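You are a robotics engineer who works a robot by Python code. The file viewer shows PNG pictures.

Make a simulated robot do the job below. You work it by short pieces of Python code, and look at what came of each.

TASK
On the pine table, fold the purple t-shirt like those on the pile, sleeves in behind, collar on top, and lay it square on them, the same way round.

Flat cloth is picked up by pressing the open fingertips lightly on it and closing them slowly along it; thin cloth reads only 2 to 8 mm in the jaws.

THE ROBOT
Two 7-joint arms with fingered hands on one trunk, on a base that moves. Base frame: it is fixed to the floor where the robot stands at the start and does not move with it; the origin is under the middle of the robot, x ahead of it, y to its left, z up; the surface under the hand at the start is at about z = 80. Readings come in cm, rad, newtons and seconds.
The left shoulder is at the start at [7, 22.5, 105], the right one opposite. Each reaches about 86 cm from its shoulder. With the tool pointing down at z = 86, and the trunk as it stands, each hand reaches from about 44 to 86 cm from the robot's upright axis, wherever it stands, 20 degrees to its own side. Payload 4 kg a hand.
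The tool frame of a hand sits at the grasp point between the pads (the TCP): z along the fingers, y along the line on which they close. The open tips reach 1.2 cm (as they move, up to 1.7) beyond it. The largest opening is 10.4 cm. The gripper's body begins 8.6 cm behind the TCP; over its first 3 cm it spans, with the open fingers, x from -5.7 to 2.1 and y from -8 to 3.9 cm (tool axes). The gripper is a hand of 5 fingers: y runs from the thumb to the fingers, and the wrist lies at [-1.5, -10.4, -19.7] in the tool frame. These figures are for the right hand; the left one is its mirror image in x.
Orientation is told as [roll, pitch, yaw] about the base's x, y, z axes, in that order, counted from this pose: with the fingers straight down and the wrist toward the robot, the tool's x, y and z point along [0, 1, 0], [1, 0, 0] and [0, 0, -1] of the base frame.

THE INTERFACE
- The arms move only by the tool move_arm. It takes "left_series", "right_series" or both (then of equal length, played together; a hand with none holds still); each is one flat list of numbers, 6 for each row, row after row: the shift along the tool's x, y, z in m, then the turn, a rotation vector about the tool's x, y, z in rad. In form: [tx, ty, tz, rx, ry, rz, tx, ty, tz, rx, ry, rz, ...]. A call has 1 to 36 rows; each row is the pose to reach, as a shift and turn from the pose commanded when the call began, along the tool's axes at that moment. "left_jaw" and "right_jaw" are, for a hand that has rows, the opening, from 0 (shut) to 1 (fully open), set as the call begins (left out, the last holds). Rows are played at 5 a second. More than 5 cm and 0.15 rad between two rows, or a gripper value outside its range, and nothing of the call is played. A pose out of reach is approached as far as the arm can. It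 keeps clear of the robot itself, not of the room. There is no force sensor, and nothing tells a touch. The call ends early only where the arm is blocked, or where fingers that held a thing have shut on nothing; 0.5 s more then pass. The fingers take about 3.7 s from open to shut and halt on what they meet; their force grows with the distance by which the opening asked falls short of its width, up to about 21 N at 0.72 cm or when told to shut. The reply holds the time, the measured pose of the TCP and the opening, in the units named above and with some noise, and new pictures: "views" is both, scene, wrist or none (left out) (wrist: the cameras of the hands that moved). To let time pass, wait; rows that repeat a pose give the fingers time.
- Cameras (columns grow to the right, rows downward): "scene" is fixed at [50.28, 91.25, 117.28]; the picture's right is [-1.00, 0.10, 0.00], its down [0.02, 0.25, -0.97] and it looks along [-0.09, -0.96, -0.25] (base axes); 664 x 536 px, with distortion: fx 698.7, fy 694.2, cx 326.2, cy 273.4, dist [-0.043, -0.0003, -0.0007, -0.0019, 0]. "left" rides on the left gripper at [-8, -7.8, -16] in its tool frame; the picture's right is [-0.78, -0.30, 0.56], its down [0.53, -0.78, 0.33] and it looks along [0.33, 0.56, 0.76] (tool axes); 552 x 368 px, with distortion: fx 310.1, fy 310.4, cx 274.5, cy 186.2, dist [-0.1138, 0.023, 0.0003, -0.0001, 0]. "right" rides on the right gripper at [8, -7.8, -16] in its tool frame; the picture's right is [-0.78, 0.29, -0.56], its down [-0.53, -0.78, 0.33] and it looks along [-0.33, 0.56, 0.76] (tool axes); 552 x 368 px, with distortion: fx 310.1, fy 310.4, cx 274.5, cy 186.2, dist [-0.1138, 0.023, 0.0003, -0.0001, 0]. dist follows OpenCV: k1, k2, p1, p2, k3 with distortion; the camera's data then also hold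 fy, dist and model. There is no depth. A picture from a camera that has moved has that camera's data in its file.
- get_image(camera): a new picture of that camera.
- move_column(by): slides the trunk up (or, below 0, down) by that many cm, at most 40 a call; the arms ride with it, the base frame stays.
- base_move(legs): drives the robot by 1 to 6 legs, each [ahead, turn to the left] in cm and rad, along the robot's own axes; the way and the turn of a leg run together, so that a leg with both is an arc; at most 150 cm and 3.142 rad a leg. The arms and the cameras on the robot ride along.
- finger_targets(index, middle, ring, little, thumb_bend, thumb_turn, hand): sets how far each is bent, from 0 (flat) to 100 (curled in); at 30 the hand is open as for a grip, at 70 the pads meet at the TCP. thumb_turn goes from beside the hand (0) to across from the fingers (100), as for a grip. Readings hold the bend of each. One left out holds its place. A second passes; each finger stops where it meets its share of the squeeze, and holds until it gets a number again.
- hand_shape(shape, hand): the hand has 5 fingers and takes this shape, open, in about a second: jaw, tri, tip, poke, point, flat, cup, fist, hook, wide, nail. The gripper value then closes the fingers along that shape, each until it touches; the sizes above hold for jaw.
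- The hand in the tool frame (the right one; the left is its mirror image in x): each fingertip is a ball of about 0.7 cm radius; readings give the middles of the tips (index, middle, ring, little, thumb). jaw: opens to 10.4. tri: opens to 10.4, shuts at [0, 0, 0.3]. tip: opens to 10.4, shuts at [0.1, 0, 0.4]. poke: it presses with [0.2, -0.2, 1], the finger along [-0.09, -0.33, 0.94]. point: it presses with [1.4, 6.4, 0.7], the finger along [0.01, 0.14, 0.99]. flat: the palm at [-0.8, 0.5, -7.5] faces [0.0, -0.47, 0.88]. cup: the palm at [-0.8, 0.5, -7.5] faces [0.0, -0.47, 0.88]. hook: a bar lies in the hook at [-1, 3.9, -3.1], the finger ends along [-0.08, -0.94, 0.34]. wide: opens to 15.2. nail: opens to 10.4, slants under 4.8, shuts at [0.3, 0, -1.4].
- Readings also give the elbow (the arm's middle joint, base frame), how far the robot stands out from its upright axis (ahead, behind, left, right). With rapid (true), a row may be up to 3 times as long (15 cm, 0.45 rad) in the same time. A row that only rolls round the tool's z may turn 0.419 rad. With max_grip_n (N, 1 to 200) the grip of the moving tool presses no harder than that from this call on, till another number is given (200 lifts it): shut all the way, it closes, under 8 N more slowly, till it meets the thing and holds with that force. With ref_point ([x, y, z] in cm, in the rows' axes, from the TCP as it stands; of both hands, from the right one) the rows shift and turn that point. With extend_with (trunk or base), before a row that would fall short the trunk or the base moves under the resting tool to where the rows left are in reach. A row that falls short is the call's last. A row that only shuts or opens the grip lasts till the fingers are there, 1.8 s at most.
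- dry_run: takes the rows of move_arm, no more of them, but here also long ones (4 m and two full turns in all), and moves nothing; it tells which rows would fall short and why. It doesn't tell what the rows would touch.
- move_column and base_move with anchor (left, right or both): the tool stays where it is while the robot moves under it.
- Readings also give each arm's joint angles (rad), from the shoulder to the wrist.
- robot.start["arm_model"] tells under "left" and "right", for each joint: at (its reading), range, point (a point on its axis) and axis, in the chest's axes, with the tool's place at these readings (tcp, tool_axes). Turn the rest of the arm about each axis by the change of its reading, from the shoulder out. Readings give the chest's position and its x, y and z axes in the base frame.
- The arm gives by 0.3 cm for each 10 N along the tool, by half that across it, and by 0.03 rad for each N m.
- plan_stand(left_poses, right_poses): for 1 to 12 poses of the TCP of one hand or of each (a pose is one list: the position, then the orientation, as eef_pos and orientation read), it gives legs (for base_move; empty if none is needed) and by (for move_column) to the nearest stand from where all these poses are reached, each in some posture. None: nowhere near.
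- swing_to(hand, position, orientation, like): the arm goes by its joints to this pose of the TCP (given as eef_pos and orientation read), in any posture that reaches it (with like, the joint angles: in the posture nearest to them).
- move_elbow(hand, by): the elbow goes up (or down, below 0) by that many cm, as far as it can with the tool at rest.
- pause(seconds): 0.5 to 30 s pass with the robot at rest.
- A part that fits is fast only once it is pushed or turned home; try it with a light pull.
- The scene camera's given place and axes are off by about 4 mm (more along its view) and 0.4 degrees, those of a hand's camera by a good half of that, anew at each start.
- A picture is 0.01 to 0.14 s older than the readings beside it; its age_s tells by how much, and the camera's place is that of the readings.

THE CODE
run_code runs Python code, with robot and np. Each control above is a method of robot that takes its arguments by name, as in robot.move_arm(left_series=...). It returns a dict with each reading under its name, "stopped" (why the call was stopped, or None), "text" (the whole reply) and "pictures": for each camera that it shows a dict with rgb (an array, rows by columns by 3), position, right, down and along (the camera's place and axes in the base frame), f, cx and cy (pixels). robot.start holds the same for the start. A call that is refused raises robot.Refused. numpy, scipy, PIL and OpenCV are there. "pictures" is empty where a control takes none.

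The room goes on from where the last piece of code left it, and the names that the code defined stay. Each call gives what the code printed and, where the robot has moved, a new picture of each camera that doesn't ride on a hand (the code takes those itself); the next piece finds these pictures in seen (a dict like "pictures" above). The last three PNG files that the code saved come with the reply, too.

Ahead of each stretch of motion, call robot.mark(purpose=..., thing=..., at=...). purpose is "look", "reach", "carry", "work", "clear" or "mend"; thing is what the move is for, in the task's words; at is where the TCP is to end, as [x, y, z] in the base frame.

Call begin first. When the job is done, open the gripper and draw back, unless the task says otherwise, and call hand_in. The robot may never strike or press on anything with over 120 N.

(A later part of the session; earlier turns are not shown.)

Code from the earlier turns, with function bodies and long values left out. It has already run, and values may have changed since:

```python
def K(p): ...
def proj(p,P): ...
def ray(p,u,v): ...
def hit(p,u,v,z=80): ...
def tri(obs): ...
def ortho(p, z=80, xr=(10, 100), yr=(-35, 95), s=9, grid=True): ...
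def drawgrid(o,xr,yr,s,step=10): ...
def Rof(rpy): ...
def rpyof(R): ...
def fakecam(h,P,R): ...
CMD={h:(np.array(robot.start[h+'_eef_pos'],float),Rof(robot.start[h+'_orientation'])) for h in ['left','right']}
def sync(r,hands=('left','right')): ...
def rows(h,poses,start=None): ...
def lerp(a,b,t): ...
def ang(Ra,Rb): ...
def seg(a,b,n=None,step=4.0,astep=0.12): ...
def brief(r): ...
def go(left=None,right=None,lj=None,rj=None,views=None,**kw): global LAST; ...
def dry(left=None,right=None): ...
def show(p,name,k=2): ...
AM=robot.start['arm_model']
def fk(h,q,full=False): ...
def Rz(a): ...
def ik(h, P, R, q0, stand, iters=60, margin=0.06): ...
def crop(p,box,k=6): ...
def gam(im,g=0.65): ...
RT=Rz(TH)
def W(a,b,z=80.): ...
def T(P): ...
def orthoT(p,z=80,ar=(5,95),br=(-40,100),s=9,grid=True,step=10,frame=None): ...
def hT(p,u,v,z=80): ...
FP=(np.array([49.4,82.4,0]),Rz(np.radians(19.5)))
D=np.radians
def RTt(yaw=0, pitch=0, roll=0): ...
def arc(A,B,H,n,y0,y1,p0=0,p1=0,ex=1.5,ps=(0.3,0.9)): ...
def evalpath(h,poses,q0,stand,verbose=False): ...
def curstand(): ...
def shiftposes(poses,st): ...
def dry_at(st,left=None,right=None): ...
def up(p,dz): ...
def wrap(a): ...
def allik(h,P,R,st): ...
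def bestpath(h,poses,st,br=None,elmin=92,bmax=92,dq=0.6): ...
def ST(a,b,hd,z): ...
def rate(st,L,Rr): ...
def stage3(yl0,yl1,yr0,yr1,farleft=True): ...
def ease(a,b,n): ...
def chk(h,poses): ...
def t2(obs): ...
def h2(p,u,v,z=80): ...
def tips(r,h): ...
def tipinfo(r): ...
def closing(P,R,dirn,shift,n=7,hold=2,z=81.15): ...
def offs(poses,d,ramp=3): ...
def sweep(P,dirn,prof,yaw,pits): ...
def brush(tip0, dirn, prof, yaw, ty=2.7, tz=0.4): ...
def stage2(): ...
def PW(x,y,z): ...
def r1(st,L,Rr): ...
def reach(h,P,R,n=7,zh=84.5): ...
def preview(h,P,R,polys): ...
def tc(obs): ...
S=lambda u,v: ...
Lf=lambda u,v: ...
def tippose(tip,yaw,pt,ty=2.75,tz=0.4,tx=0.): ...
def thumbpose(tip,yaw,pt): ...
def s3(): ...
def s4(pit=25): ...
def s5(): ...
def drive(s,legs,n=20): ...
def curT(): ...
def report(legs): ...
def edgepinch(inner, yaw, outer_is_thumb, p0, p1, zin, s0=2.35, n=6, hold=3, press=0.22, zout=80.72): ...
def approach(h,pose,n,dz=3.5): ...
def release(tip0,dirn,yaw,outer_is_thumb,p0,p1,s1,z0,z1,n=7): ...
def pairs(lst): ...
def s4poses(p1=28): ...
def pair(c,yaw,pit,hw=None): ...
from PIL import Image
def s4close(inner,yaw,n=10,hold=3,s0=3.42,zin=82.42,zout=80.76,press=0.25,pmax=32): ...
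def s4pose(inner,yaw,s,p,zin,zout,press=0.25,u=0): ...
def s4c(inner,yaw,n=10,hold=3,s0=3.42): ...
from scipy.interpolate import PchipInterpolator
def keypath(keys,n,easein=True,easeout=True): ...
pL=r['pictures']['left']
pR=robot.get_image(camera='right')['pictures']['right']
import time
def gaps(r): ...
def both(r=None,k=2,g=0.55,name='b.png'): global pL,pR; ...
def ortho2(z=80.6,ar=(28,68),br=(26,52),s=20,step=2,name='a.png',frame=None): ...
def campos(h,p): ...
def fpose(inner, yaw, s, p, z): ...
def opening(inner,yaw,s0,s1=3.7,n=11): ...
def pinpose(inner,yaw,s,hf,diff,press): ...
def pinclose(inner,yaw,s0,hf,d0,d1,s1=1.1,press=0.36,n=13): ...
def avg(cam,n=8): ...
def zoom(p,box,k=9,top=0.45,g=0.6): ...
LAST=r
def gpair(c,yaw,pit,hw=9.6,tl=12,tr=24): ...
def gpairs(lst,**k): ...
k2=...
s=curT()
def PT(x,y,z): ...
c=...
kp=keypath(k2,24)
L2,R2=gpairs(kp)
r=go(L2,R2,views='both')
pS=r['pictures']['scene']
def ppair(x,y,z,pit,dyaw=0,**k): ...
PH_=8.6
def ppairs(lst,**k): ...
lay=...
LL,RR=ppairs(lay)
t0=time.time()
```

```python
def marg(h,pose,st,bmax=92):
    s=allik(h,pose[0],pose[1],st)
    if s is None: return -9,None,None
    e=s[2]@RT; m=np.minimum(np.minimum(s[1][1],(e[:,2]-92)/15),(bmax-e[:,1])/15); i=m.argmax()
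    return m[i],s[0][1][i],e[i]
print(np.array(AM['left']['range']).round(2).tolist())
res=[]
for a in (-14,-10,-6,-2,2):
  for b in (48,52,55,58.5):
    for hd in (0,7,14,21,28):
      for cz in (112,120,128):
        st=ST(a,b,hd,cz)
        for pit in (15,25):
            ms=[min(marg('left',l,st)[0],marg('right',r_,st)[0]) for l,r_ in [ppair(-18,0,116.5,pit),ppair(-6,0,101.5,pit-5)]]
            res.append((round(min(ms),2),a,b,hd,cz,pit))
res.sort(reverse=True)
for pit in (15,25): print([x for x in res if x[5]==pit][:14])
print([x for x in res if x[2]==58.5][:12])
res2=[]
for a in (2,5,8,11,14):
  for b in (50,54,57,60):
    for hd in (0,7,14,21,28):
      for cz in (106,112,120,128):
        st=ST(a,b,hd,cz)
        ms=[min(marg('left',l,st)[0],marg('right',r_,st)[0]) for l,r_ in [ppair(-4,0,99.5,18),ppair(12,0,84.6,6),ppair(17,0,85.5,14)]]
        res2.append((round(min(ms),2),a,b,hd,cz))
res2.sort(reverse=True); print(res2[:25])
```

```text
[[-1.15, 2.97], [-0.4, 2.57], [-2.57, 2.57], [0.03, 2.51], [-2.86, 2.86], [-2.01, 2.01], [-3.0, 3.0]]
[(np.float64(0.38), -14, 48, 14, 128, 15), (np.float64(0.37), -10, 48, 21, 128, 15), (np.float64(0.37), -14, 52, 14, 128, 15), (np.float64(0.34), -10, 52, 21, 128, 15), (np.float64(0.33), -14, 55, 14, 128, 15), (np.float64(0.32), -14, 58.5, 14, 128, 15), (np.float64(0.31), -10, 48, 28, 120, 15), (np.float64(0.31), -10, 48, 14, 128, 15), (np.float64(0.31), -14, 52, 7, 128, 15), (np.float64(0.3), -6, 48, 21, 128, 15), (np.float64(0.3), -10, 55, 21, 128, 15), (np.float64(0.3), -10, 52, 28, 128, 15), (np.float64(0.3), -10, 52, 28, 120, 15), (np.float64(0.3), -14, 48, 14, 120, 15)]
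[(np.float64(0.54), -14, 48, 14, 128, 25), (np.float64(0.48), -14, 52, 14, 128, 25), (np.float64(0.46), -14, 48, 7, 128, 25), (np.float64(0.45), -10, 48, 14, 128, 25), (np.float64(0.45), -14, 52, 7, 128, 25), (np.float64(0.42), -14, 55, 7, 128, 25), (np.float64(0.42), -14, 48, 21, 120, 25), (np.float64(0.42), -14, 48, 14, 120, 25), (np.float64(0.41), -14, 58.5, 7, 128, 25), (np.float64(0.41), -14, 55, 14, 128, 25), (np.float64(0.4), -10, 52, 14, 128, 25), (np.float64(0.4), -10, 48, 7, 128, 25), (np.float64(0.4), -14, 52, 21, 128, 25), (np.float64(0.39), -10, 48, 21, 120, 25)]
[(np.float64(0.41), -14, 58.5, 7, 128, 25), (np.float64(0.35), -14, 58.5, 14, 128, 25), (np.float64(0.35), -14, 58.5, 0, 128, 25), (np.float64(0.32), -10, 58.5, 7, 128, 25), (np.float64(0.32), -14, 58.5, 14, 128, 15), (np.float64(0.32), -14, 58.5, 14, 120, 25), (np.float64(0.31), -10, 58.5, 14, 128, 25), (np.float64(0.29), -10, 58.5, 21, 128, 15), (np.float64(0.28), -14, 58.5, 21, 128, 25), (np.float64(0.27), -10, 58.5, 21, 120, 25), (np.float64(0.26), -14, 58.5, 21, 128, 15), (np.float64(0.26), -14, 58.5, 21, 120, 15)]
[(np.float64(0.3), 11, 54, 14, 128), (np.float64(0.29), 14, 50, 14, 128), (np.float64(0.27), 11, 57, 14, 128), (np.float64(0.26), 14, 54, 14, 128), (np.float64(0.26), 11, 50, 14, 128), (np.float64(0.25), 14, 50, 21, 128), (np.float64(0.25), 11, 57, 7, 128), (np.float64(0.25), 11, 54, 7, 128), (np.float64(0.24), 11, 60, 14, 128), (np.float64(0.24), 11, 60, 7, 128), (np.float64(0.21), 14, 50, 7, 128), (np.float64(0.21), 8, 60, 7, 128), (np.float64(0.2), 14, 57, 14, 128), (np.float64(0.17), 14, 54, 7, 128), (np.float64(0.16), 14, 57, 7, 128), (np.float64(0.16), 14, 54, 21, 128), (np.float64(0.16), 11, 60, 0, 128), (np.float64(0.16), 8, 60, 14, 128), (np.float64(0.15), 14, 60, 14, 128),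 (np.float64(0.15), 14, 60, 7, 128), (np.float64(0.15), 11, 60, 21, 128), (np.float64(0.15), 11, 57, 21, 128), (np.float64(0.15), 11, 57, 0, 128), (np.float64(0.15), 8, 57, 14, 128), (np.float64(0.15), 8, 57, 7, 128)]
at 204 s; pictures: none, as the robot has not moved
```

```python
s=curT(); cl,cr=CMD['left'],CMD['right']
def pathm(legs,cz,pl,pr):
    tr=drive(s,legs,4); out=[]
    for x,y,h in tr:
        st=ST(x,y,np.degrees(h),cz); ml=marg('left',pl,st); mr=marg('right',pr,st); out.append((round(float(ml[0]),2),round(float(mr[0]),2)))
    return np.round([tr[-1][0],tr[-1][1],np.degrees(tr[-1][2])],1).tolist(),out
for cz in (120,127):
  for legs in ([[0,D(38.7)],[-10,0]],[[-3,D(38.7)],[-8,0]],[[0,D(47)],[-11,D(-8)]]):
    print(cz,pathm(legs,cz,cl,cr))
for st_ in [(-9.5,56.3,14,127),(-10,54.5,14,127),(-10,54.5,14,130)]:
    st=ST(*st_)
    tl,tr=ppair(-18.5,0,116,16)
    A=ease(cl,tl,14)+LL[1:4]; B=ease(cr,tr,14)+RR[1:4]
    v,q,e=bestpath('left',A,st,1); print(st_,'L',round(v,2),e[[0,7,13,16]].round(0).tolist(),q[[0,13,16]].round(2).tolist()); v,q,e=bestpath('right',B,st,1); print('   R',round(v,2),q[[0,13,16]].round(2).tolist())
r=robot.dry_run(left_series=rows('left',[up(cl,1)])); print(r['text'][:1500]); print([k for k in r])
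```

```text
120 ([-9.4, 56.3, 14.0], [(0.33, -0.03), (0.47, -0.13), (0.49, -0.2), (0.37, -0.23), (0.38, -0.2), (0.39, -0.16), (0.39, -0.11), (0.38, -0.06)])
120 ([-10.4, 57.0, 14.0], [(0.36, -0.0), (0.52, -0.08), (0.47, -0.14), (0.36, -0.17), (0.36, -0.14), (0.36, -0.1), (0.36, -0.06), (0.35, -0.02)])
120 ([-10.1, 55.2, 14.3], [(0.36, -0.05), (0.53, -0.16), (0.4, -0.22), (0.23, -0.21), (0.28, -0.21), (0.33, -0.18), (0.36, -0.13), (0.4, -0.06)])
127 ([-9.4, 56.3, 14.0], [(0.29, -0.08), (0.43, -0.19), (0.48, -0.27), (0.35, -0.3), (0.37, -0.27), (0.38, -0.22), (0.39, -0.17), (0.39, -0.11)])
127 ([-10.4, 57.0, 14.0], [(0.31, -0.06), (0.48, -0.14), (0.47, -0.2), (0.35, -0.23), (0.36, -0.2), (0.37, -0.16), (0.36, -0.12), (0.35, -0.07)])
127 ([-10.1, 55.2, 14.3], [(0.32, -0.11), (0.49, -0.23), (0.4, -0.29), (0.23, -0.28), (0.28, -0.28), (0.32, -0.24), (0.37, -0.19), (0.4, -0.11)])
(-9.5, 56.3, 14, 127) L 0.21 [[24.0, 86.0, 122.0], [18.0, 86.0, 108.0], [16.0, 89.0, 106.0], [16.0, 81.0, 104.0]] [[1.41, 0.0, -1.32, 1.54, 0.67, -0.87, 0.78], [0.83, 0.11, -0.36, 1.99, 0.31, -1.78, 0.26], [0.75, -0.14, -0.13, 1.37, 0.08, -1.28, -0.1]]
   R -0.11 [[0.59, -0.02, 0.75, 2.62, 0.16, -2.02, -0.45], [0.71, -0.47, 0.13, 2.12, -0.19, -1.9, -0.48], [0.66, -0.06, -0.07, 1.55, 0.18, -1.37, -0.19]]
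(-10, 54.5, 14, 127) L 0.25 [[23.0, 85.0, 122.0], [17.0, 85.0, 108.0], [15.0, 88.0, 106.0], [16.0, 80.0, 105.0]] [[1.41, 0.05, -1.31, 1.55, 0.7, -0.85, 0.75], [0.83, 0.15, -0.33, 1.97, 0.35, -1.76, 0.24], [0.77, -0.12, -0.11, 1.34, 0.11, -1.27, -0.14]]
   R -0.12 [[0.59, -0.08, 0.67, 2.63, 0.07, -1.99, -0.46], [0.71, -0.5, 0.1, 2.07, -0.22, -1.86, -0.46], [0.68, -0.08, -0.09, 1.5, 0.15, -1.34, -0.17]]
(-10, 54.5, 14, 130) L 0.3 [[23.0, 85.0, 122.0], [15.0, 84.0, 108.0], [13.0, 86.0, 107.0], [15.0, 81.0, 107.0]] [[1.3, 0.04, -1.29, 1.56, 0.63, -0.85, 0.71], [0.73, 0.09, -0.28, 1.98, 0.27, -1.71, 0.16], [0.73, -0.06, -0.18, 1.31, 0.16, -1.19, -0.09]]
   R -0.12 [[0.47, -0.15, 0.71, 2.63, 0.12, -1.85, -0.48], [0.62, -0.49, 0.09, 2.08, -0.19, -1.79, -0.46], [0.64, -0.08, -0.09, 1.47, 0.16, -1.27, -0.19]]
every row is in reach
left fingertips at the last pose, as now bent (base frame): [[40.3, 51.0, 117.9], [41.1, 52.1, 117.9], [41.8, 54.1, 118.2], [42.0, 55.7, 119.4], [39.2, 52.5, 117.1]]
['stopped', 'text', 'every row is in reach', 'left fingertips at the last pose, as now bent (base frame)', 'pictures']
at 205 s; pictures: scene
```

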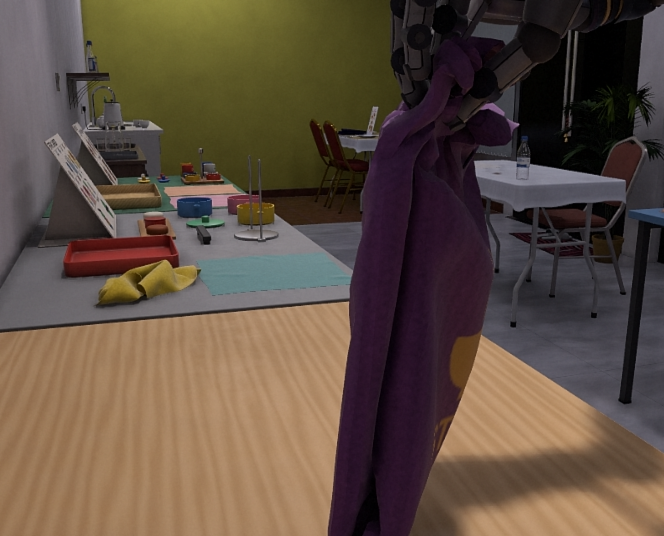

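```python
def vis(p,P):
    u,v=proj(p,P)[0]; return (int(u),int(v),bool(0<u<552 and 0<v<368))
for x,z in ((-18,116),(-22,116),(-14,109.5),(-8,103.5)):
  for pit in (28,22,16,10):
    l,r_=ppair(x,0,z,pit); fl=fakecam('left',*l); fr_=fakecam('right',*r_)
    print(x,z,pit,'L',[vis(fl,PW(-17,y,83)) for y in (-14,0,14)],'R',[vis(fr_,PW(-17,y,83)) for y in (-14,0,14)])
```

```text
-18 116 28 L [(628, 282, False), (524, 356, True), (424, 422, False)] R [(126, 419, False), (46, 335, True), (-24, 251, False)]
-18 116 22 L [(600, 256, False), (506, 328, True), (414, 392, False)] R [(135, 390, False), (62, 309, True), (-3, 228, False)]
-18 116 16 L [(577, 233, False), (490, 303, True), (404, 365, True)] R [(145, 363, True), (77, 285, True), (14, 206, True)]
-18 116 10 L [(557, 210, False), (474, 279, True), (394, 340, True)] R [(155, 338, True), (91, 262, True), (31, 185, True)]
-22 116 28 L [(591, 260, False), (498, 329, True), (407, 391, False)] R [(147, 392, False), (73, 315, True), (7, 238, True)]
-22 116 22 L [(568, 236, False), (482, 304, True), (398, 364, True)] R [(156, 366, True), (87, 291, True), (25, 216, True)]
-22 116 16 L [(549, 214, True), (467, 280, True), (388, 340, True)] R [(165, 341, True), (101, 268, True), (42, 194, True)]
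-22 116 10 L [(531, 192, True), (453, 257, True), (378, 317, True)] R [(174, 318, True), (114, 246, True), (58, 173, True)]
-14 109.5 28 L [(-10000, -10000, False), (543, 367, True), (421, 445, False)] R [(123, 437, False), (26, 334, True), (-57, 233, False)]
-14 109.5 22 L [(644, 252, False), (525, 340, True), (413, 416, False)] R [(131, 408, False), (42, 310, True), (-35, 213, False)]
-14 109.5 16 L [(617, 230, False), (509, 315, True), (405, 389, False)] R [(139, 381, False), (57, 287, True), (-15, 193, False)]
-14 109.5 10 L [(595, 209, False), (494, 292, True), (396, 365, True)] R [(147, 357, True), (71, 266, True), (1, 174, True)]
-8 103.5 28 L [(-10000, -10000, False), (-10000, -10000, False), (433, 514, False)] R [(95, 493, False), (-33, 353, False), (-10000, -10000, False)]
-8 103.5 22 L [(-10000, -10000, False), (582, 384, False), (427, 479, False)] R [(103, 459, False), (-13, 329, False), (-115, 202, False)]
-8 103.5 16 L [(-10000, -10000, False), (560, 356, False), (420, 448, False)] R [(111, 430, False), (4, 307, True), (-89, 185, False)]
-8 103.5 10 L [(-10000, -10000, False), (542, 332, True), (413, 421, False)] R [(119, 403, False), (20, 287, True), (-67, 168, False)]
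at 205 s; pictures: none, as the robot has not moved
```

```python
def swivel(h,pose,st):
    Q,mg,el,d=allik(h,pose[0],pose[1],st)
    loc=(el-[st[0],st[1],0])@Rz(st[2])
    ok=np.where(mg[1]>-0.02)[0]
    for i in ok[::max(1,len(ok)//12)]: print('  ',loc[i].round(1),round(mg[1][i],2),Q[1][i].round(2))
st=curstand(); print('now',((np.array(LAST['left_elbow'])-[st[0],st[1],0])@Rz(st[2])).round(1))
swivel('left',CMD['left'],st)
S5=(-9.5,56.6,12,129.3)
pl,pr=ppair(-19,-3,125.5,30)
print('rel target'); swivel('left',pl,ST(*S5))
pl,pr=ppair(-19,0,116.5,16)
print('look pose'); swivel('left',pl,ST(*S5))
```

```text
now [ 34.7  35.4 107.7]
   [29.9 13.5 98.2] 0.08 [ 0.74 -0.26 -0.25  2.32 -0.1  -1.93 -0.01]
   [31.5 18.2 98.6] 0.07 [ 0.79 -0.11 -0.32  2.32  0.03 -1.93  0.16]
   [32.8 22.8 99.7] 0.09 [ 0.84  0.03 -0.4   2.32  0.15 -1.92  0.34]
   [ 33.8  27.3 101.6] 0.12 [ 0.91  0.18 -0.48  2.32  0.26 -1.88  0.5 ]
   [ 34.4  31.5 104.3] 0.17 [ 0.99  0.31 -0.58  2.32  0.37 -1.83  0.67]
   [ 34.7  35.2 107.5] 0.19 [ 1.09  0.43 -0.7   2.32  0.46 -1.77  0.82]
   [ 34.6  38.3 111.4] 0.19 [ 1.21  0.55 -0.84  2.32  0.55 -1.69  0.97]
   [ 34.1  40.8 115.6] 0.19 [ 1.36  0.64 -1.    2.32  0.61 -1.6   1.1 ]
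   [ 33.2  42.6 120.2] 0.19 [ 1.54  0.71 -1.19  2.32  0.67 -1.5   1.24]
   [ 32.   43.6 124.9] 0.19 [ 1.74  0.75 -1.41  2.32  0.72 -1.4   1.36]
   [ 30.5  43.8 129.6] 0.19 [ 1.95  0.76 -1.63  2.32  0.75 -1.29  1.49]
   [ 28.7  43.2 134.2] 0.19 [ 2.16  0.73 -1.85  2.32  0.76 -1.17  1.61]
   [ 26.8  41.7 138.5] 0.19 [ 2.35  0.68 -2.06  2.32  0.77 -1.06  1.75]
   [ 24.7  39.6 142.4] 0.19 [ 2.51  0.59 -2.23  2.32  0.75 -0.95  1.89]
   [ 22.5  36.7 145.8] 0.18 [ 2.64  0.49 -2.38  2.32  0.71 -0.84  2.04]
   [ 20.3  33.2 148.6] 0.06 [ 2.75  0.37 -2.51  2.32  0.64 -0.73  2.23]
   [28.   9.  98.7] -0.01 [ 0.71 -0.41 -0.18  2.32 -0.21 -1.9  -0.19]
rel target
   [ 31.3  15.2 108.1] 0.19 [ 0.79 -0.21 -0.18  2.13 -0.01 -1.77 -0.01]
   [ 32.5  19.8 108.4] 0.24 [ 0.83 -0.07 -0.27  2.13  0.09 -1.77  0.15]
   [ 33.4  24.2 109.6] 0.26 [ 0.87  0.07 -0.36  2.13  0.2  -1.74  0.31]
   [ 34.1  28.5 111.4] 0.3 [ 0.93  0.21 -0.47  2.13  0.3  -1.71  0.46]
   [ 34.5  32.4 114. ] 0.35 [ 1.01  0.34 -0.58  2.13  0.39 -1.65  0.61]
   [ 34.7  35.9 117.1] 0.38 [ 1.11  0.46 -0.71  2.13  0.48 -1.59  0.75]
   [ 34.5  38.8 120.8] 0.38 [ 1.23  0.56 -0.86  2.13  0.55 -1.51  0.89]
   [ 34.   41.  124.9] 0.38 [ 1.37  0.65 -1.04  2.13  0.61 -1.42  1.02]
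   [ 33.2  42.6 129.3] 0.38 [ 1.55  0.71 -1.24  2.13  0.67 -1.33  1.15]
   [ 32.2  43.4 133.8] 0.38 [ 1.74  0.74 -1.46  2.13  0.71 -1.23  1.27]
   [ 31.   43.4 138.3] 0.38 [ 1.94  0.74 -1.69  2.13  0.74 -1.13  1.4 ]
   [ 29.5  42.6 142.7] 0.38 [ 2.13  0.71 -1.91  2.13  0.75 -1.02  1.53]
   [ 28.   41.  146.9] 0.38 [ 2.31  0.65 -2.11  2.13  0.75 -0.91  1.67]
   [ 26.3  38.7 150.7] 0.28 [ 2.45  0.56 -2.28  2.13  0.72 -0.81  1.82]
   [ 24.6  35.8 153.9] 0.13 [ 2.57  0.46 -2.43  2.13  0.67 -0.71  2.  ]
   [ 22.9  32.3 156.6] 0.0 [ 2.67  0.34 -2.56  2.13  0.59 -0.61  2.21]
   [ 30.6  13.  108.2] 0.12 [ 0.78 -0.28 -0.14  2.13 -0.07 -1.77 -0.09]
look pose
   [ 29.3  17.8 105.3] 0.18 [ 0.69 -0.13 -0.14  2.05  0.05 -1.82 -0.04]
   [ 30.1  22.3 105.7] 0.2 [ 0.72  0.01 -0.24  2.05  0.18 -1.81  0.12]
   [ 30.8  26.7 106.8] 0.24 [ 0.76  0.15 -0.34  2.05  0.29 -1.77  0.27]
   [ 31.5  30.8 108.7] 0.29 [ 0.81  0.28 -0.45  2.05  0.4  -1.72  0.42]
   [ 31.9  34.6 111.3] 0.36 [ 0.89  0.41 -0.57  2.05  0.5  -1.65  0.56]
   [ 32.2  37.8 114.5] 0.44 [ 0.99  0.52 -0.72  2.05  0.59 -1.57  0.69]
   [ 32.3  40.5 118.2] 0.46 [ 1.11  0.62 -0.88  2.05  0.67 -1.48  0.81]
   [ 32.3  42.5 122.3] 0.46 [ 1.26  0.71 -1.07  2.05  0.74 -1.38  0.93]
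   [ 32.1  43.8 126.7] 0.46 [ 1.44  0.76 -1.29  2.05  0.79 -1.28  1.04]
   [ 31.7  44.4 131.2] 0.46 [ 1.64  0.78 -1.53  2.05  0.84 -1.16  1.15]
   [ 31.1  44.1 135.7] 0.46 [ 1.85  0.77 -1.77  2.05  0.87 -1.05  1.27]
   [ 30.5  43.1 140.1] 0.46 [ 2.03  0.73 -2.    2.05  0.89 -0.93  1.38]
   [ 29.7  41.3 144.3] 0.37 [ 2.2   0.66 -2.2   2.05  0.9  -0.81  1.51]
   [ 28.8  38.9 148. ] 0.19 [ 2.33  0.56 -2.37  2.05  0.87 -0.69  1.65]
   [ 27.8  35.8 151.3] 0.05 [ 2.44  0.45 -2.52  2.05  0.82 -0.58  1.82]
   [ 27.9  11.2 106.3] 0.05 [ 0.67 -0.35 -0.    2.05 -0.13 -1.82 -0.28]
   [ 28.8  15.6 105.5] 0.18 [ 0.68 -0.2  -0.1   2.05 -0.01 -1.83 -0.12]
at 205 s; pictures: none, as the robot has not moved
```

```python
r=robot.move_elbow(hand='left',by=-7.5); LAST=r; brief(r); gaps(r)
st=curstand(); el=((np.array(r['left_elbow'])-[st[0],st[1],0])@Rz(st[2])); print('elbow rel',el.round(1))
s=curT(); legs=[[-2,float(D(12)-s[2])],[-8.5,0]]; report(legs)
if el[1]<27 and not r['stopped']:
    r=robot.move_column(by=9); LAST=r; print(r['stopped'],r['chest position'])
    if not r['stopped']:
        r=robot.base_move(legs=legs); LAST=r; print(r['stopped'])
        r=robot.pause(seconds=0.5); LAST=r; sync(r); brief(r); gaps(r); s=curT(); print(s[0],s[1],np.degrees(s[2]),'left elbow',T(r['left_elbow']).round(1))
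        both()
```

```text
t 205.9 stopped None
  left [40.4, 51.74, 117.16] [-0.003, -0.524, -0.508] w 0.0 q [0.869, 0.106, -0.436, 2.318, 0.208, -1.899, 0.421] elb [27.5, 74.2, 100.5] | err [ 0.07  0.02 -0.09]
  right [33.84, 33.48, 116.51] [0.0, -0.524, 0.121] w 0.58 q [2.353, 1.016, -2.091, 2.424, 0.761, -0.895, 1.468] elb [-2.2, 4.4, 132.9] | err [ 0.1  -0.07 -0.09]
  base [-10.85, 57.59, -0.236] chest [-10.82, 57.66, 120.34]
left gap idx/mid [0.64 0.64] w 0.0
right gap idx/mid [0.46 0.81] w 0.58
elbow rel [ 33.3  25.2 100.5]
end [-10.   57.1  12. ]
left_eef_pos [ 39.  45. 117.] [ 51.  76. 117.] [ 39.  74. 117.]
left_elbow [ 17.  69. 100.] [ 41.  90. 100.] [ 17.  89. 100.]
right_eef_pos [ 40.  28. 117.] [ 49.  57. 117.] [ 41.  55. 117.]
right_elbow [  0.   5. 133.] [ 29.  15. 133.] [ 21.  13. 133.]
column max a -3.6
None [-10.78, 57.65, 129.26]
None
t 212.2 stopped None
  left [23.77, 80.44, 126.09] [-0.004, -0.524, 0.143] w 0.0 q [0.869, 0.108, -0.436, 2.32, 0.208, -1.899, 0.421] elb [-0.2, 90.5, 109.39] | err [0. 0. 0.]
  right [29.62, 61.93, 125.49] [0.0, -0.524, 0.771] w 0.32 q [2.367, 1.012, -2.103, 2.423, 0.764, -0.89, 1.471] elb [18.3, 17.0, 142.1] | err [0. 0. 0.]
  base [-20.72, 53.78, 0.407] chest [-20.58, 54.11, 129.25]
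left gap idx/mid [0.56 0.59] w 0.0
right gap idx/mid [0.43 1.02] w 0.32
-9.976755887109789 57.02537016073653 12.578461573852266 left elbow [ 16.9  88.9 109.4]
at 213 s; pictures: scene, b.png
```

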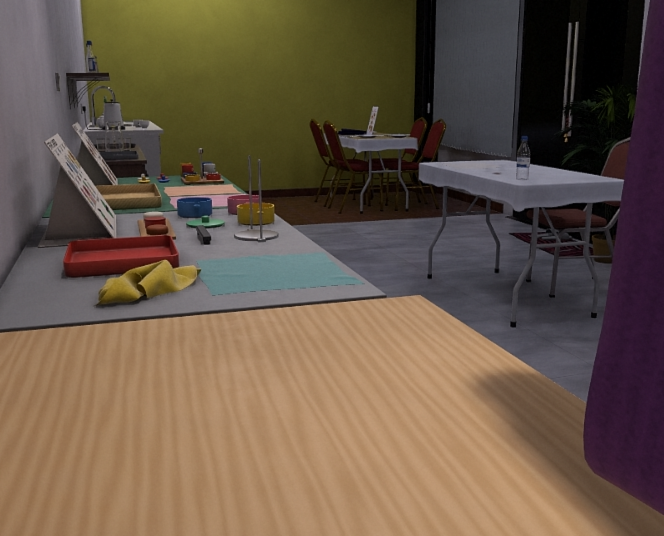

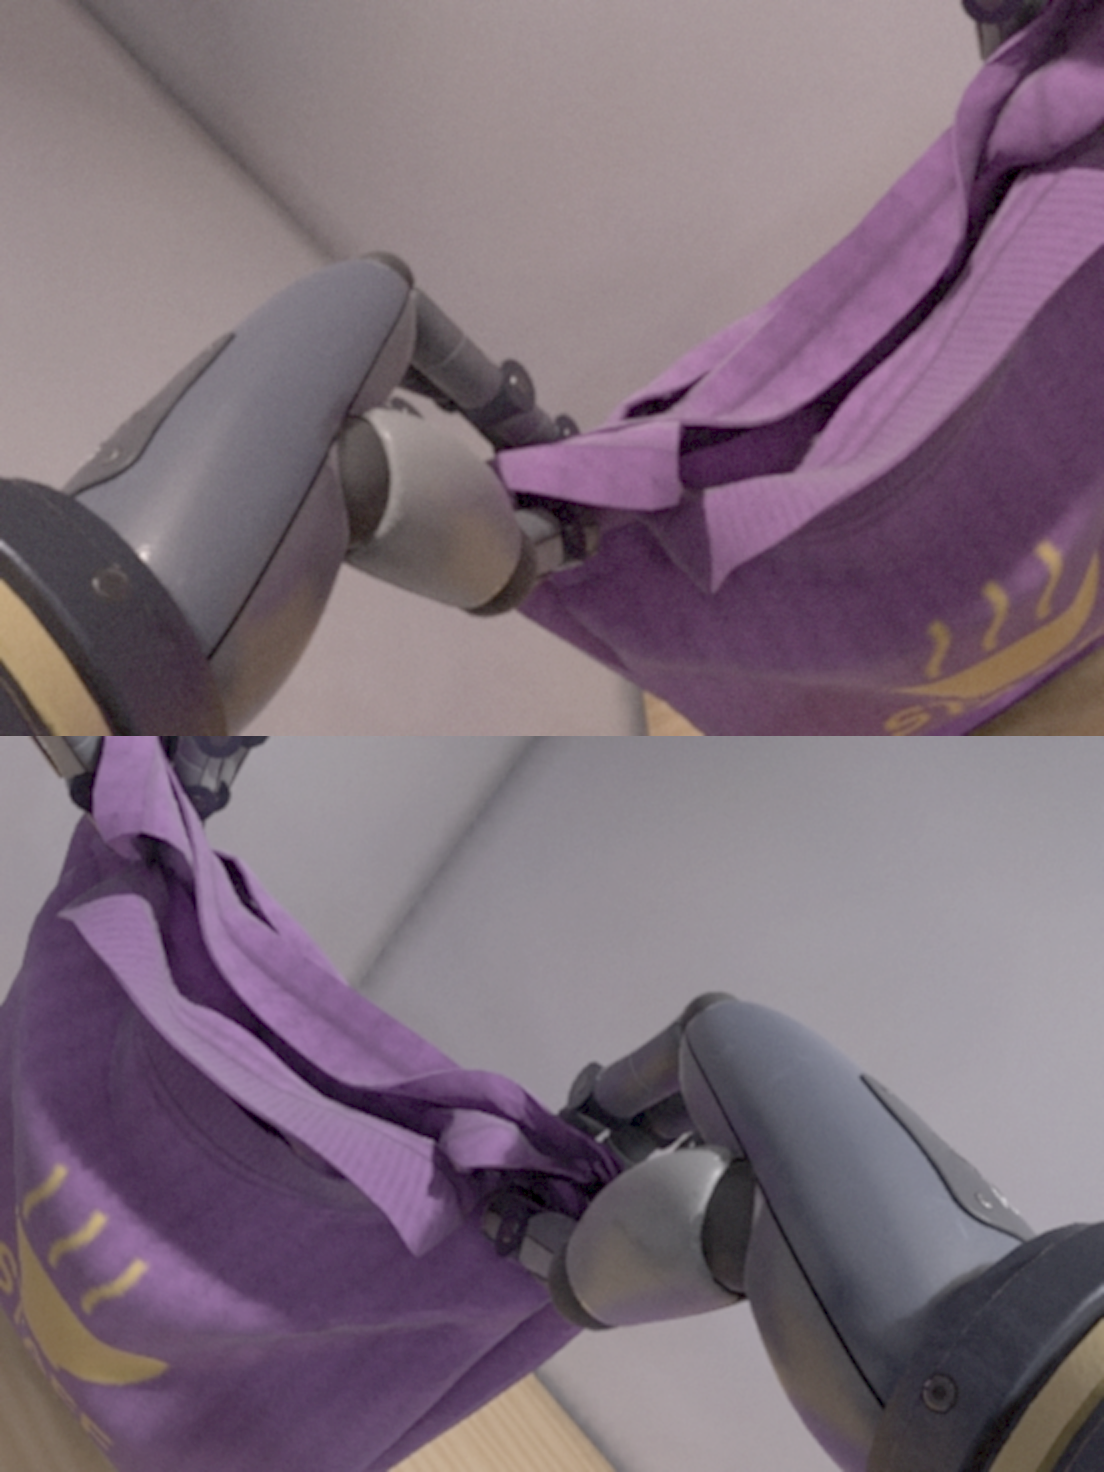

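```python
pS=seen['scene']
d=ray(pS,592,466); o=np.array(pS['position'])
for t_ in (38,42,46,50): print(T(o+d*t_).round(1))
def toP(P): return (np.asarray(P,float)-FP[0])@FP[1]
def grips(r):
    out=[]
    for h in ('left','right'):
        t=np.array(r[h+'_fingertips']); g=0.5*t[4]+0.25*(t[0]+t[1]); P=np.array(r[h+'_eef_pos'])+Rof(r[h+'_orientation'])@g
        print(h,'grip in tool',g.round(2),'pile frame',toP(P).round(2)); out.append(g)
    return out
grips(LAST)
tl,tr=ppair(-19,0,116.0,16)
L=ease(CMD['left'],tl,10); Rr=ease(CMD['right'],tr,10); print(chk('left',L),chk('right',Rr))
t=dry_at(curstand(),L+LL[1:4],Rr+RR[1:4]); print(t)
if 'every row' in t:
    r=go(L,Rr,views='wrist'); gaps(r); grips(r); print('left elbow',T(r['left_elbow']).round(1)); both(r)
    ortho2(82.6,(-30,10),(-24,24),s=14,step=4,frame=FP)
```

```text
[45.3 54.3 99.3]
[43.  51.6 97.5]
[40.8 48.9 95.6]
[38.5 46.1 93.7]
left grip in tool [ 0.16 -0.81  0.38] pile frame [-25.28   6.97 125.35]
right grip in tool [0.28 0.35 0.29] pile frame [-25.19 -12.26 125.41]
(np.float64(1.37), np.float64(0.029)) (np.float64(1.33), np.float64(0.029))
every row is in reach
t 215.6 stopped None
  left [28.83, 85.22, 116.57] [-0.002, -0.278, 0.134] w 0.0 q [0.819, 0.265, -0.475, 2.025, 0.389, -1.698, 0.424] elb [-3.7, 94.5, 108.6] | err [-0.11  0.03 -0.04]
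  right [34.3, 66.68, 116.2] [0.0, -0.279, 0.759] w 0.31 q [2.162, 0.74, -2.169, 2.115, 0.86, -0.785, 1.433] elb [23.1, 25.6, 142.5] | err [-0.05  0.   -0.03]
  base [-20.72, 53.78, 0.407] chest [-20.64, 54.1, 129.24]
left gap idx/mid [0.56 0.59] w 0.0
right gap idx/mid [0.43 0.98] w 0.31
left grip in tool [ 0.16 -0.81  0.38] pile frame [-19.07   9.82 115.98]
right grip in tool [0.24 0.3  0.27] pile frame [-19.25  -9.42 116.02]
left elbow [ 14.2  93.5 108.6]
at 216 s; pictures: scene, b.png, a.png
```

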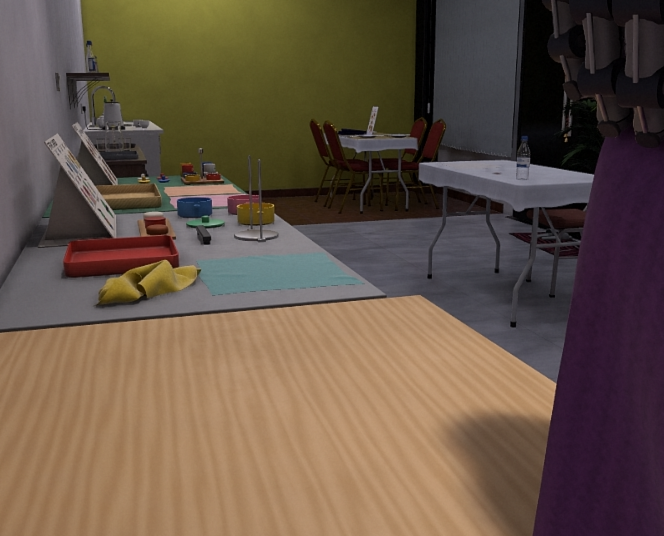

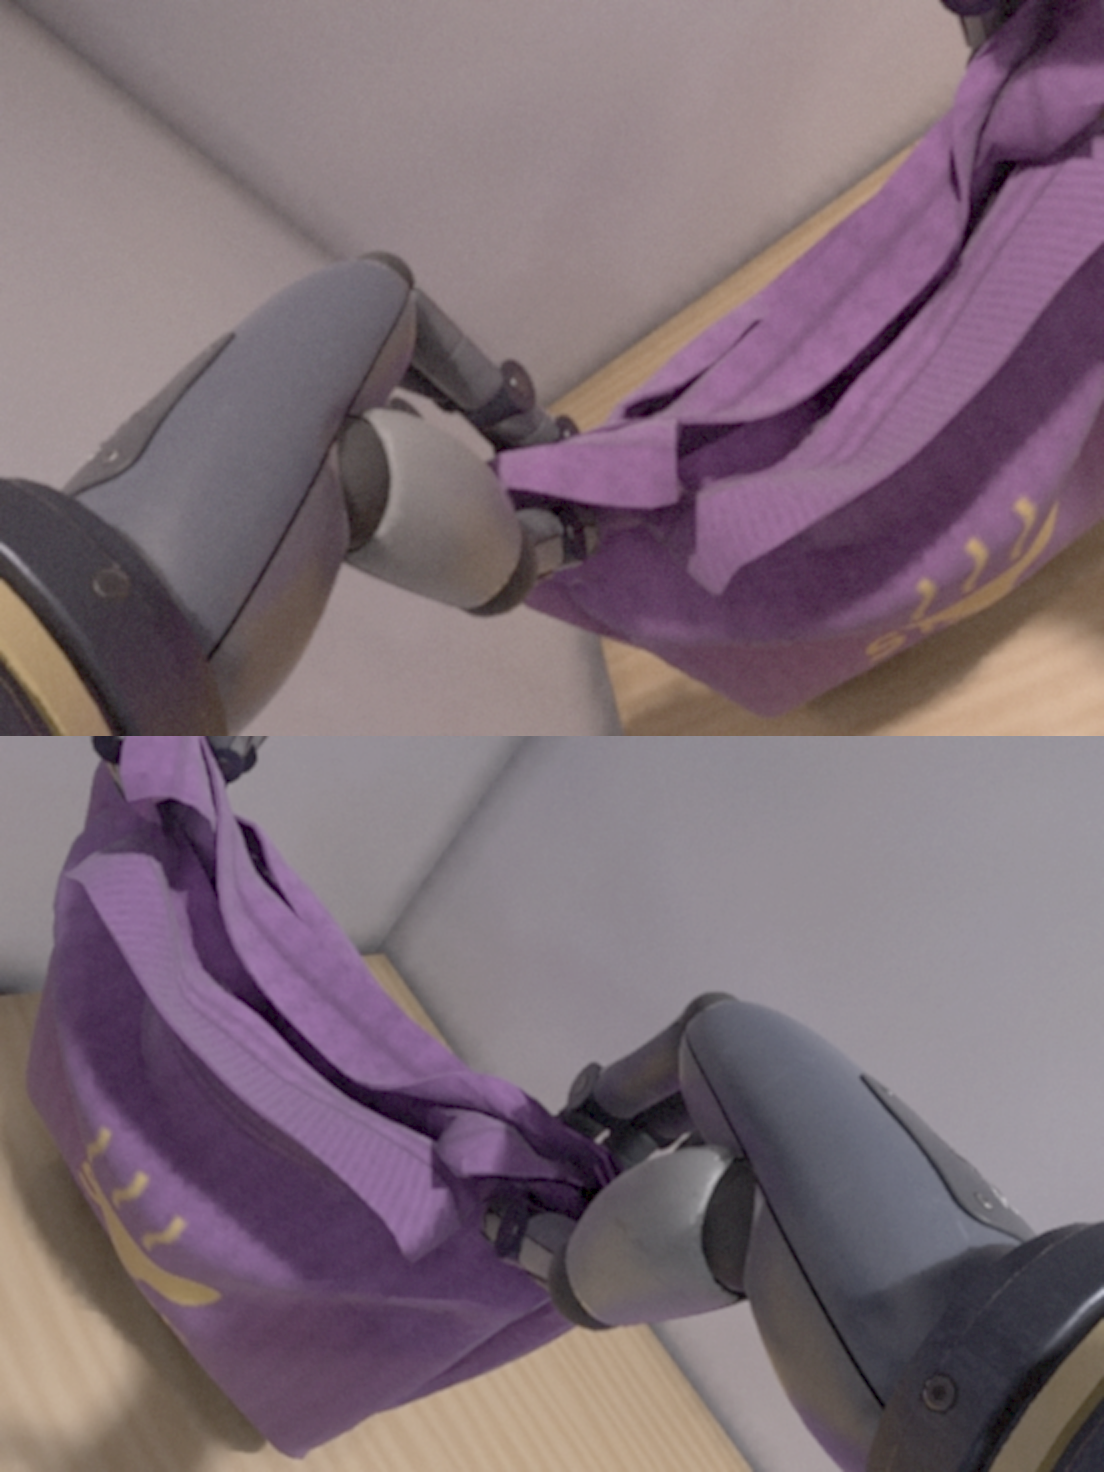

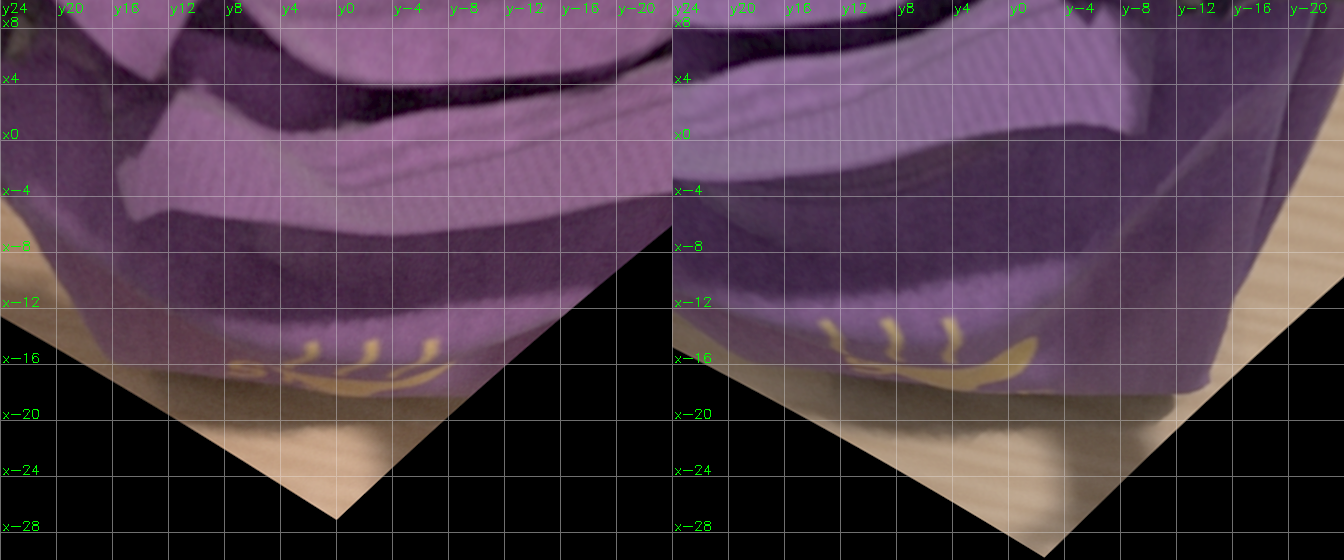

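```python
pL21,pR21=pL,pR
X,e=tri([(pL,385,357),(pR,14,180)]); print('left corner',toP(X).round(2),e)
for z in (86,87,88,89,90): print(z,'L corner',toP(hit(pL,385,357,z)).round(1),'L corner seen from R',toP(hit(pR,14,180,z)).round(1),'R corner',toP(hit(pR,150,360,z)).round(1))
Image.fromarray(np.vstack([np.asarray(gam(crop(pL,(330,230,552,368),5),0.6)),np.asarray(gam(crop(pR,(0,130,222,368),5),0.6))])).save('a.png')
st=curstand(); swivel('left',CMD['left'],st)
```

```text
left corner [-18.5   13.95  90.11] [array([1.1, 2.1]), array([ 2.2, -0.9])]
86 L corner [-16.8  15.   86. ] L corner seen from R [-17.2  16.2  86. ] R corner [-18.4 -13.7  86. ]
87 L corner [-17.2  14.7  87. ] L corner seen from R [-17.6  15.6  87. ] R corner [-18.8 -13.6  87. ]
88 L corner [-17.5  14.5  88. ] L corner seen from R [-18.   15.1  88. ] R corner [-19.1 -13.4  88. ]
89 L corner [-17.9  14.2  89. ] L corner seen from R [-18.3  14.5  89. ] R corner [-19.5 -13.3  89. ]
90 L corner [-18.2  14.   90. ] L corner seen from R [-18.7  14.   90. ] R corner [-19.8 -13.1  90. ]
   [ 29.1  17.3 105.2] 0.21 [ 0.68 -0.15 -0.16  2.02  0.04 -1.79 -0.04]
   [ 30.1  21.7 105.6] 0.23 [ 0.71 -0.01 -0.26  2.02  0.16 -1.78  0.12]
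   [ 30.9  26.  106.7] 0.26 [ 0.76  0.13 -0.36  2.02  0.28 -1.75  0.27]
   [ 31.6  30.1 108.6] 0.31 [ 0.82  0.26 -0.47  2.02  0.39 -1.7   0.41]
   [ 32.2  33.8 111.1] 0.37 [ 0.89  0.38 -0.6   2.02  0.48 -1.63  0.55]
   [ 32.6  37.  114.3] 0.45 [ 0.99  0.5  -0.74  2.02  0.57 -1.56  0.68]
   [ 32.8  39.7 117.9] 0.49 [ 1.11  0.6  -0.9   2.02  0.65 -1.47  0.81]
   [ 32.9  41.7 122. ] 0.49 [ 1.26  0.67 -1.09  2.02  0.72 -1.37  0.93]
   [ 32.8  43.  126.4] 0.49 [ 1.44  0.73 -1.3   2.02  0.78 -1.27  1.04]
   [ 32.5  43.5 130.8] 0.49 [ 1.63  0.75 -1.53  2.02  0.83 -1.16  1.15]
   [ 32.   43.2 135.3] 0.49 [ 1.82  0.74 -1.76  2.02  0.86 -1.05  1.27]
   [ 31.3  42.2 139.7] 0.49 [ 2.01  0.7  -1.98  2.02  0.88 -0.93  1.38]
   [ 30.6  40.5 143.8] 0.39 [ 2.17  0.63 -2.18  2.02  0.89 -0.81  1.51]
   [ 29.7  38.1 147.5] 0.22 [ 2.3   0.53 -2.35  2.02  0.87 -0.69  1.65]
   [ 28.7  35.  150.8] 0.07 [ 2.4   0.43 -2.5   2.02  0.82 -0.58  1.82]
   [ 27.6  10.8 106.2] 0.04 [ 0.66 -0.36 -0.02  2.02 -0.14 -1.78 -0.27]
   [ 28.6  15.1 105.4] 0.18 [ 0.67 -0.22 -0.11  2.02 -0.02 -1.8  -0.11]
at 216 s; pictures: a.png
```

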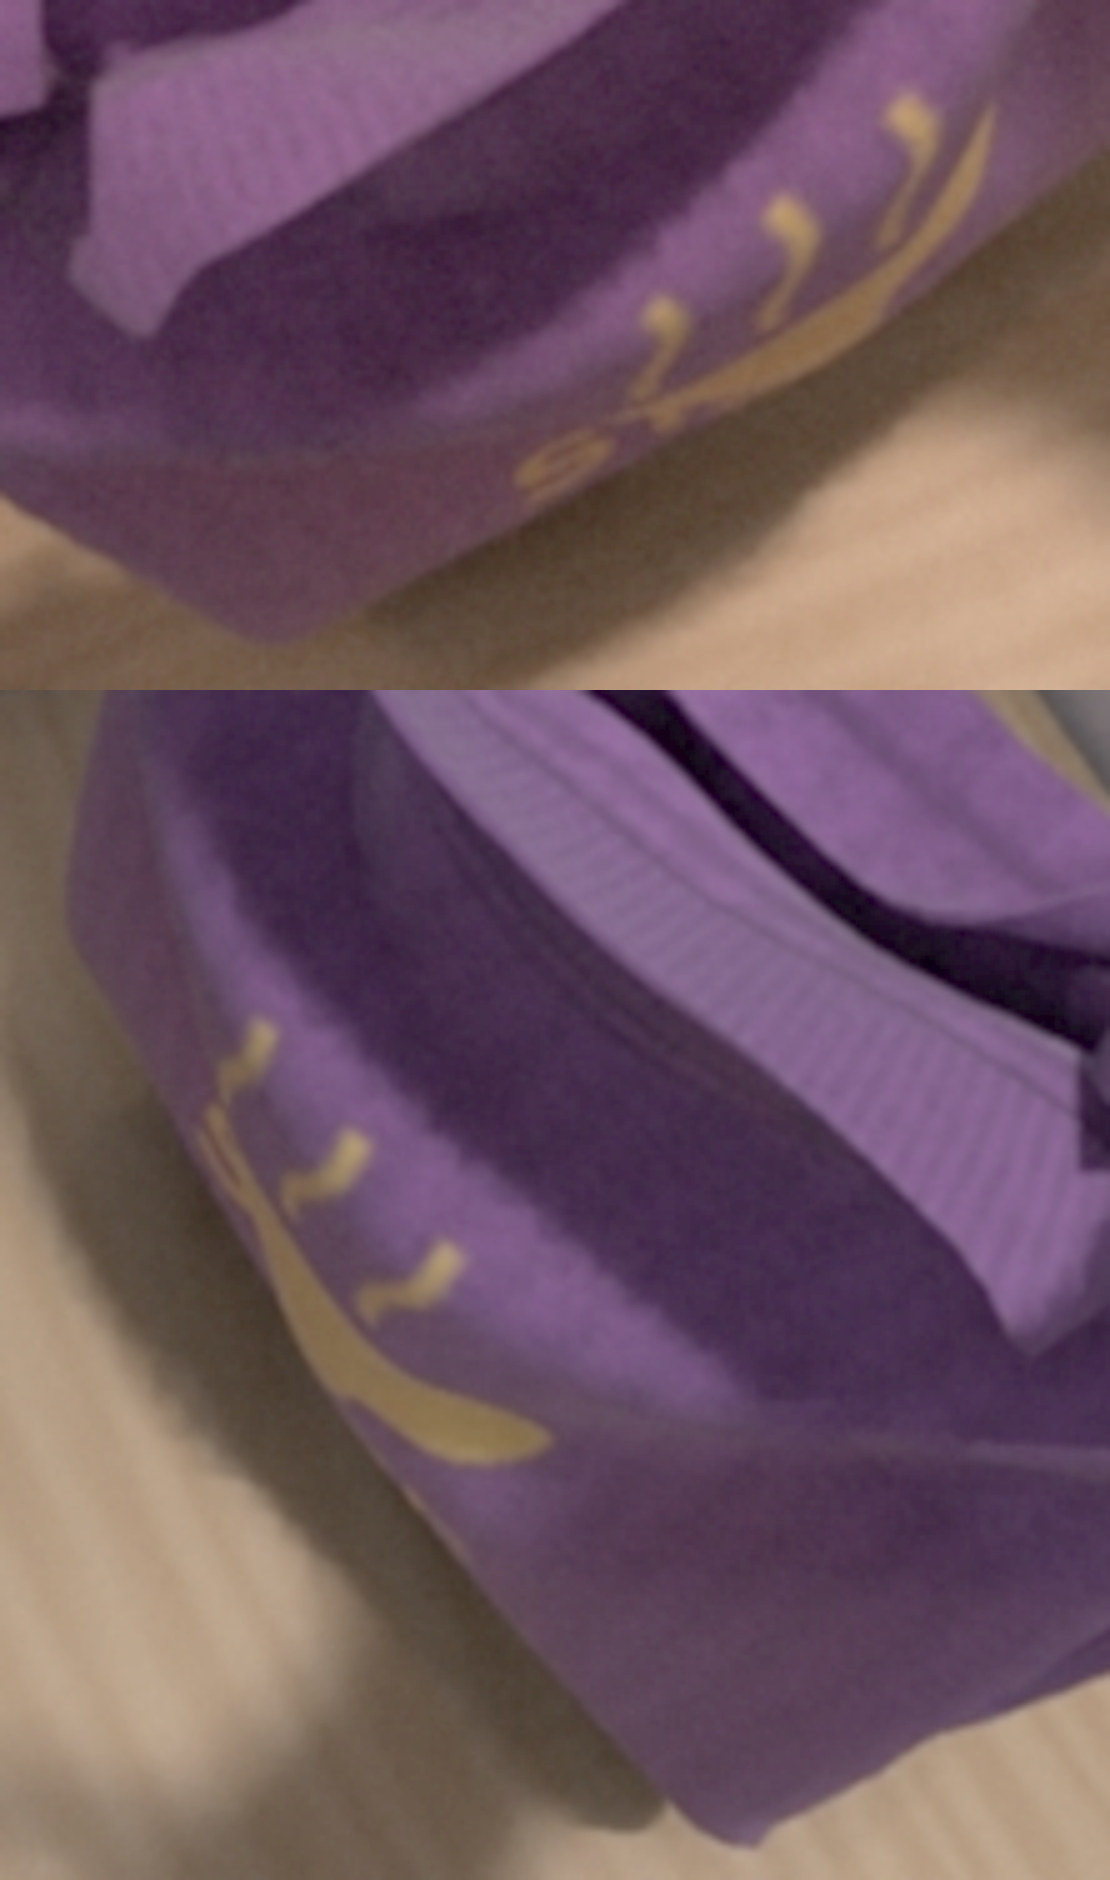

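```python
keys5=[(-19,0,116,16,0),(-18.7,-0.4,112,15,2),(-18,-0.45,109.7,15,2.5),(-15.5,-0.45,107.9,15,2.5),(-11,-0.4,105,15,2),(-5,-0.35,100.3,15,1.3),(1,-0.3,95,15,0.6),(6,-0.25,90,12,0.2),(9.5,-0.2,86.6,9,0),(11,-0.2,85,7,0)]
L5,R5=ppairs(keys5)
st=curstand()
for i in range(4,8): print(keys5[i],dry_at(st,L5[1:i+1] ,R5[1:i+1])[:200].replace('\n',' | '), round(marg('left',L5[i],st)[0],2), round(marg('right',R5[i],st)[0],2))
s=curT(); e1=ppair(20,0,85.5,14); e0=ppair(14,0,85,4)
for legs in ([[14,0]],[[17,0]],[[20,0]],[[17,D(-5)]],[[20,D(-5)]],[[22,D(-6)]]):
    x,y,h=drive(s,legs)[-1]
    for cz in (129,122):
        st=ST(x,y,np.degrees(h),cz)
        print(np.round([x,y,np.degrees(h)],1),cz,'L',[round(float(marg('left',p,st)[0]),2) for p in L5[5:]+[e0[0],e1[0]]],'R',[round(float(marg('right',p,st)[0]),2) for p in R5[5:]+[e0[1],e1[1]]])
```

```text
(-11, -0.4, 105, 15, 2) every row is in reach 0.4 0.76
(-5, -0.35, 100.3, 15, 1.3) every row is in reach 0.42 0.88
(1, -0.3, 95, 15, 0.6) every row is in reach 0.27 0.41
(6, -0.25, 90, 12, 0.2) left hand would fall short: row 7 (row 7: the arm is stretched; short by 2.7 cm and 0.017 rad; the last pose is in reach with the trunk moved by -10.0 cm; with extend_with the robot looks for a place  -9 -9
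[ 3.6 60.1 12.6] 129 L [0.37, 0.36, 0.37, 0.32, 0.16, -9.0, -9.0] R [0.49, 0.78, 0.83, 0.49, 0.34, 0.11, -9.0]
[ 3.6 60.1 12.6] 122 L [0.17, 0.2, 0.3, 0.35, 0.33, 0.09, -9.0] R [0.42, 0.69, 0.98, 0.67, 0.51, 0.28, 0.05]
[ 6.6 60.7 12.6] 129 L [0.38, 0.38, 0.35, 0.35, 0.34, 0.11, -9.0] R [0.38, 0.67, 0.97, 0.67, 0.52, 0.3, 0.07]
[ 6.6 60.7 12.6] 122 L [0.11, 0.12, 0.19, 0.32, 0.34, 0.28, 0.07] R [0.31, 0.57, 0.85, 0.86, 0.7, 0.47, 0.24]
[ 9.5 61.4 12.6] 129 L [0.34, 0.38, 0.36, 0.34, 0.32, 0.29, 0.08] R [0.28, 0.56, 0.85, 0.85, 0.69, 0.48, 0.25]
[ 9.5 61.4 12.6] 122 L [0.06, 0.06, 0.12, 0.2, 0.27, 0.3, 0.25] R [0.21, 0.46, 0.73, 0.95, 0.89, 0.66, 0.43]
[ 6.7 60.   7.6] 129 L [0.35, 0.39, 0.41, 0.4, 0.39, 0.24, 0.03] R [0.46, 0.75, 0.88, 0.55, 0.39, 0.17, -9.0]
[ 6.7 60.   7.6] 122 L [0.08, 0.08, 0.15, 0.23, 0.31, 0.38, 0.2] R [0.39, 0.65, 0.94, 0.73, 0.57, 0.33, 0.11]
[ 9.6 60.5  7.6] 129 L [0.28, 0.34, 0.42, 0.4, 0.4, 0.38, 0.21] R [0.35, 0.64, 0.94, 0.72, 0.57, 0.35, 0.12]
[ 9.6 60.5  7.6] 122 L [0.03, 0.06, 0.09, 0.16, 0.2, 0.35, 0.38] R [0.29, 0.54, 0.81, 0.91, 0.75, 0.52, 0.3]
[11.6 60.7  6.6] 129 L [0.2, 0.31, 0.37, 0.42, 0.41, 0.4, 0.35] R [0.3, 0.58, 0.88, 0.81, 0.66, 0.44, 0.21]
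[11.6 60.7  6.6] 122 L [0.03, 0.02, 0.06, 0.11, 0.13, 0.25, 0.35] R [0.23, 0.48, 0.75, 0.93, 0.85, 0.62, 0.4]
at 217 s; pictures: scene
```

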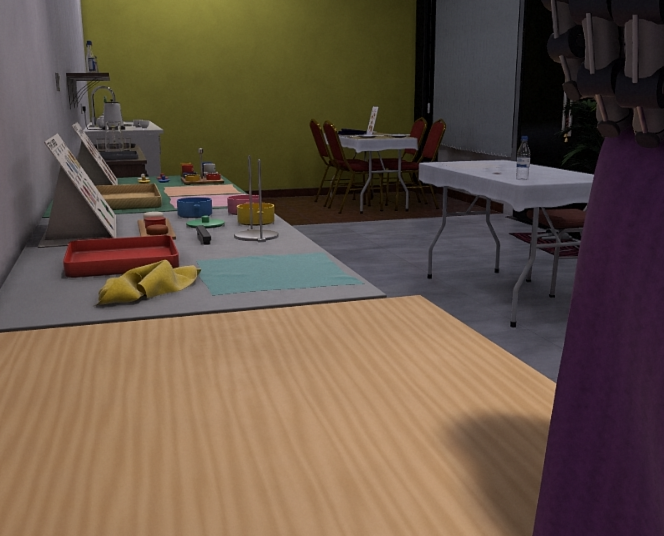

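```python
r=robot.move_elbow(hand='left',by=-2.6); LAST=r; print(r['stopped'],'left elbow',T(r['left_elbow']).round(1))
K5=np.array(keys5); d5=np.r_[0,np.cumsum(np.linalg.norm(np.diff(K5[:,:3],axis=0),axis=1))]; f5=PchipInterpolator(d5,K5); print(d5.round(1))
def lay5(da,db,n): 
    u=(np.arange(n)+1)/n; w=0.7*u+0.3*(0.5-0.5*np.cos(np.pi*u)); return [tuple(k) for k in f5(da+(db-da)*w)]
robot.mark(purpose='carry',thing='folded purple t-shirt, onto the pile',at=[float(x) for x in L5[-1][0]])
ks=lay5(0,12.0,9); print(np.round(ks[-1],1)); L,Rr=ppairs(ks); print(chk('left',L),chk('right',Rr))
r=go(L,Rr,views='wrist'); gaps(r); grips(r); print('left elbow',T(r['left_elbow']).round(1)); both(r)
ortho2(83,(-30,10),(-24,24),s=14,step=4,frame=FP)
```

```text
None left elbow [ 14.4  88.  106.3]
[ 0.   4.   6.4  9.5 14.9 22.5 30.5 37.6 42.4 44.6]
[-13.4  -0.4 106.6  15.    2.3]
(np.float64(1.55), np.float64(0.013)) (np.float64(1.58), np.float64(0.013))
t 220.4 stopped None
  left [33.91, 86.58, 107.19] [0.005, -0.262, 0.168] w 0.0 q [0.695, 0.23, -0.522, 1.798, 0.255, -1.412, 0.382] elb [-5.6, 92.3, 105.5] | err [-0.08  0.04  0.04]
  right [40.09, 68.28, 106.87] [-0.002, -0.262, 0.805] w 0.31 q [1.909, 0.67, -2.208, 1.859, 0.654, -0.595, 1.442] elb [26.0, 28.9, 137.0] | err [-0.05  0.02  0.08]
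  base [-20.72, 53.78, 0.407] chest [-20.66, 54.08, 129.22]
left gap idx/mid [0.56 0.59] w 0.0
right gap idx/mid [0.43 0.98] w 0.31
left grip in tool [ 0.16 -0.81  0.38] pile frame [-13.85   9.39 106.61]
right grip in tool [0.24 0.3  0.27] pile frame [-13.28  -9.83 106.68]
left elbow [ 12.   91.7 105.5]
at 221 s; pictures: scene, b.png, a.png
```

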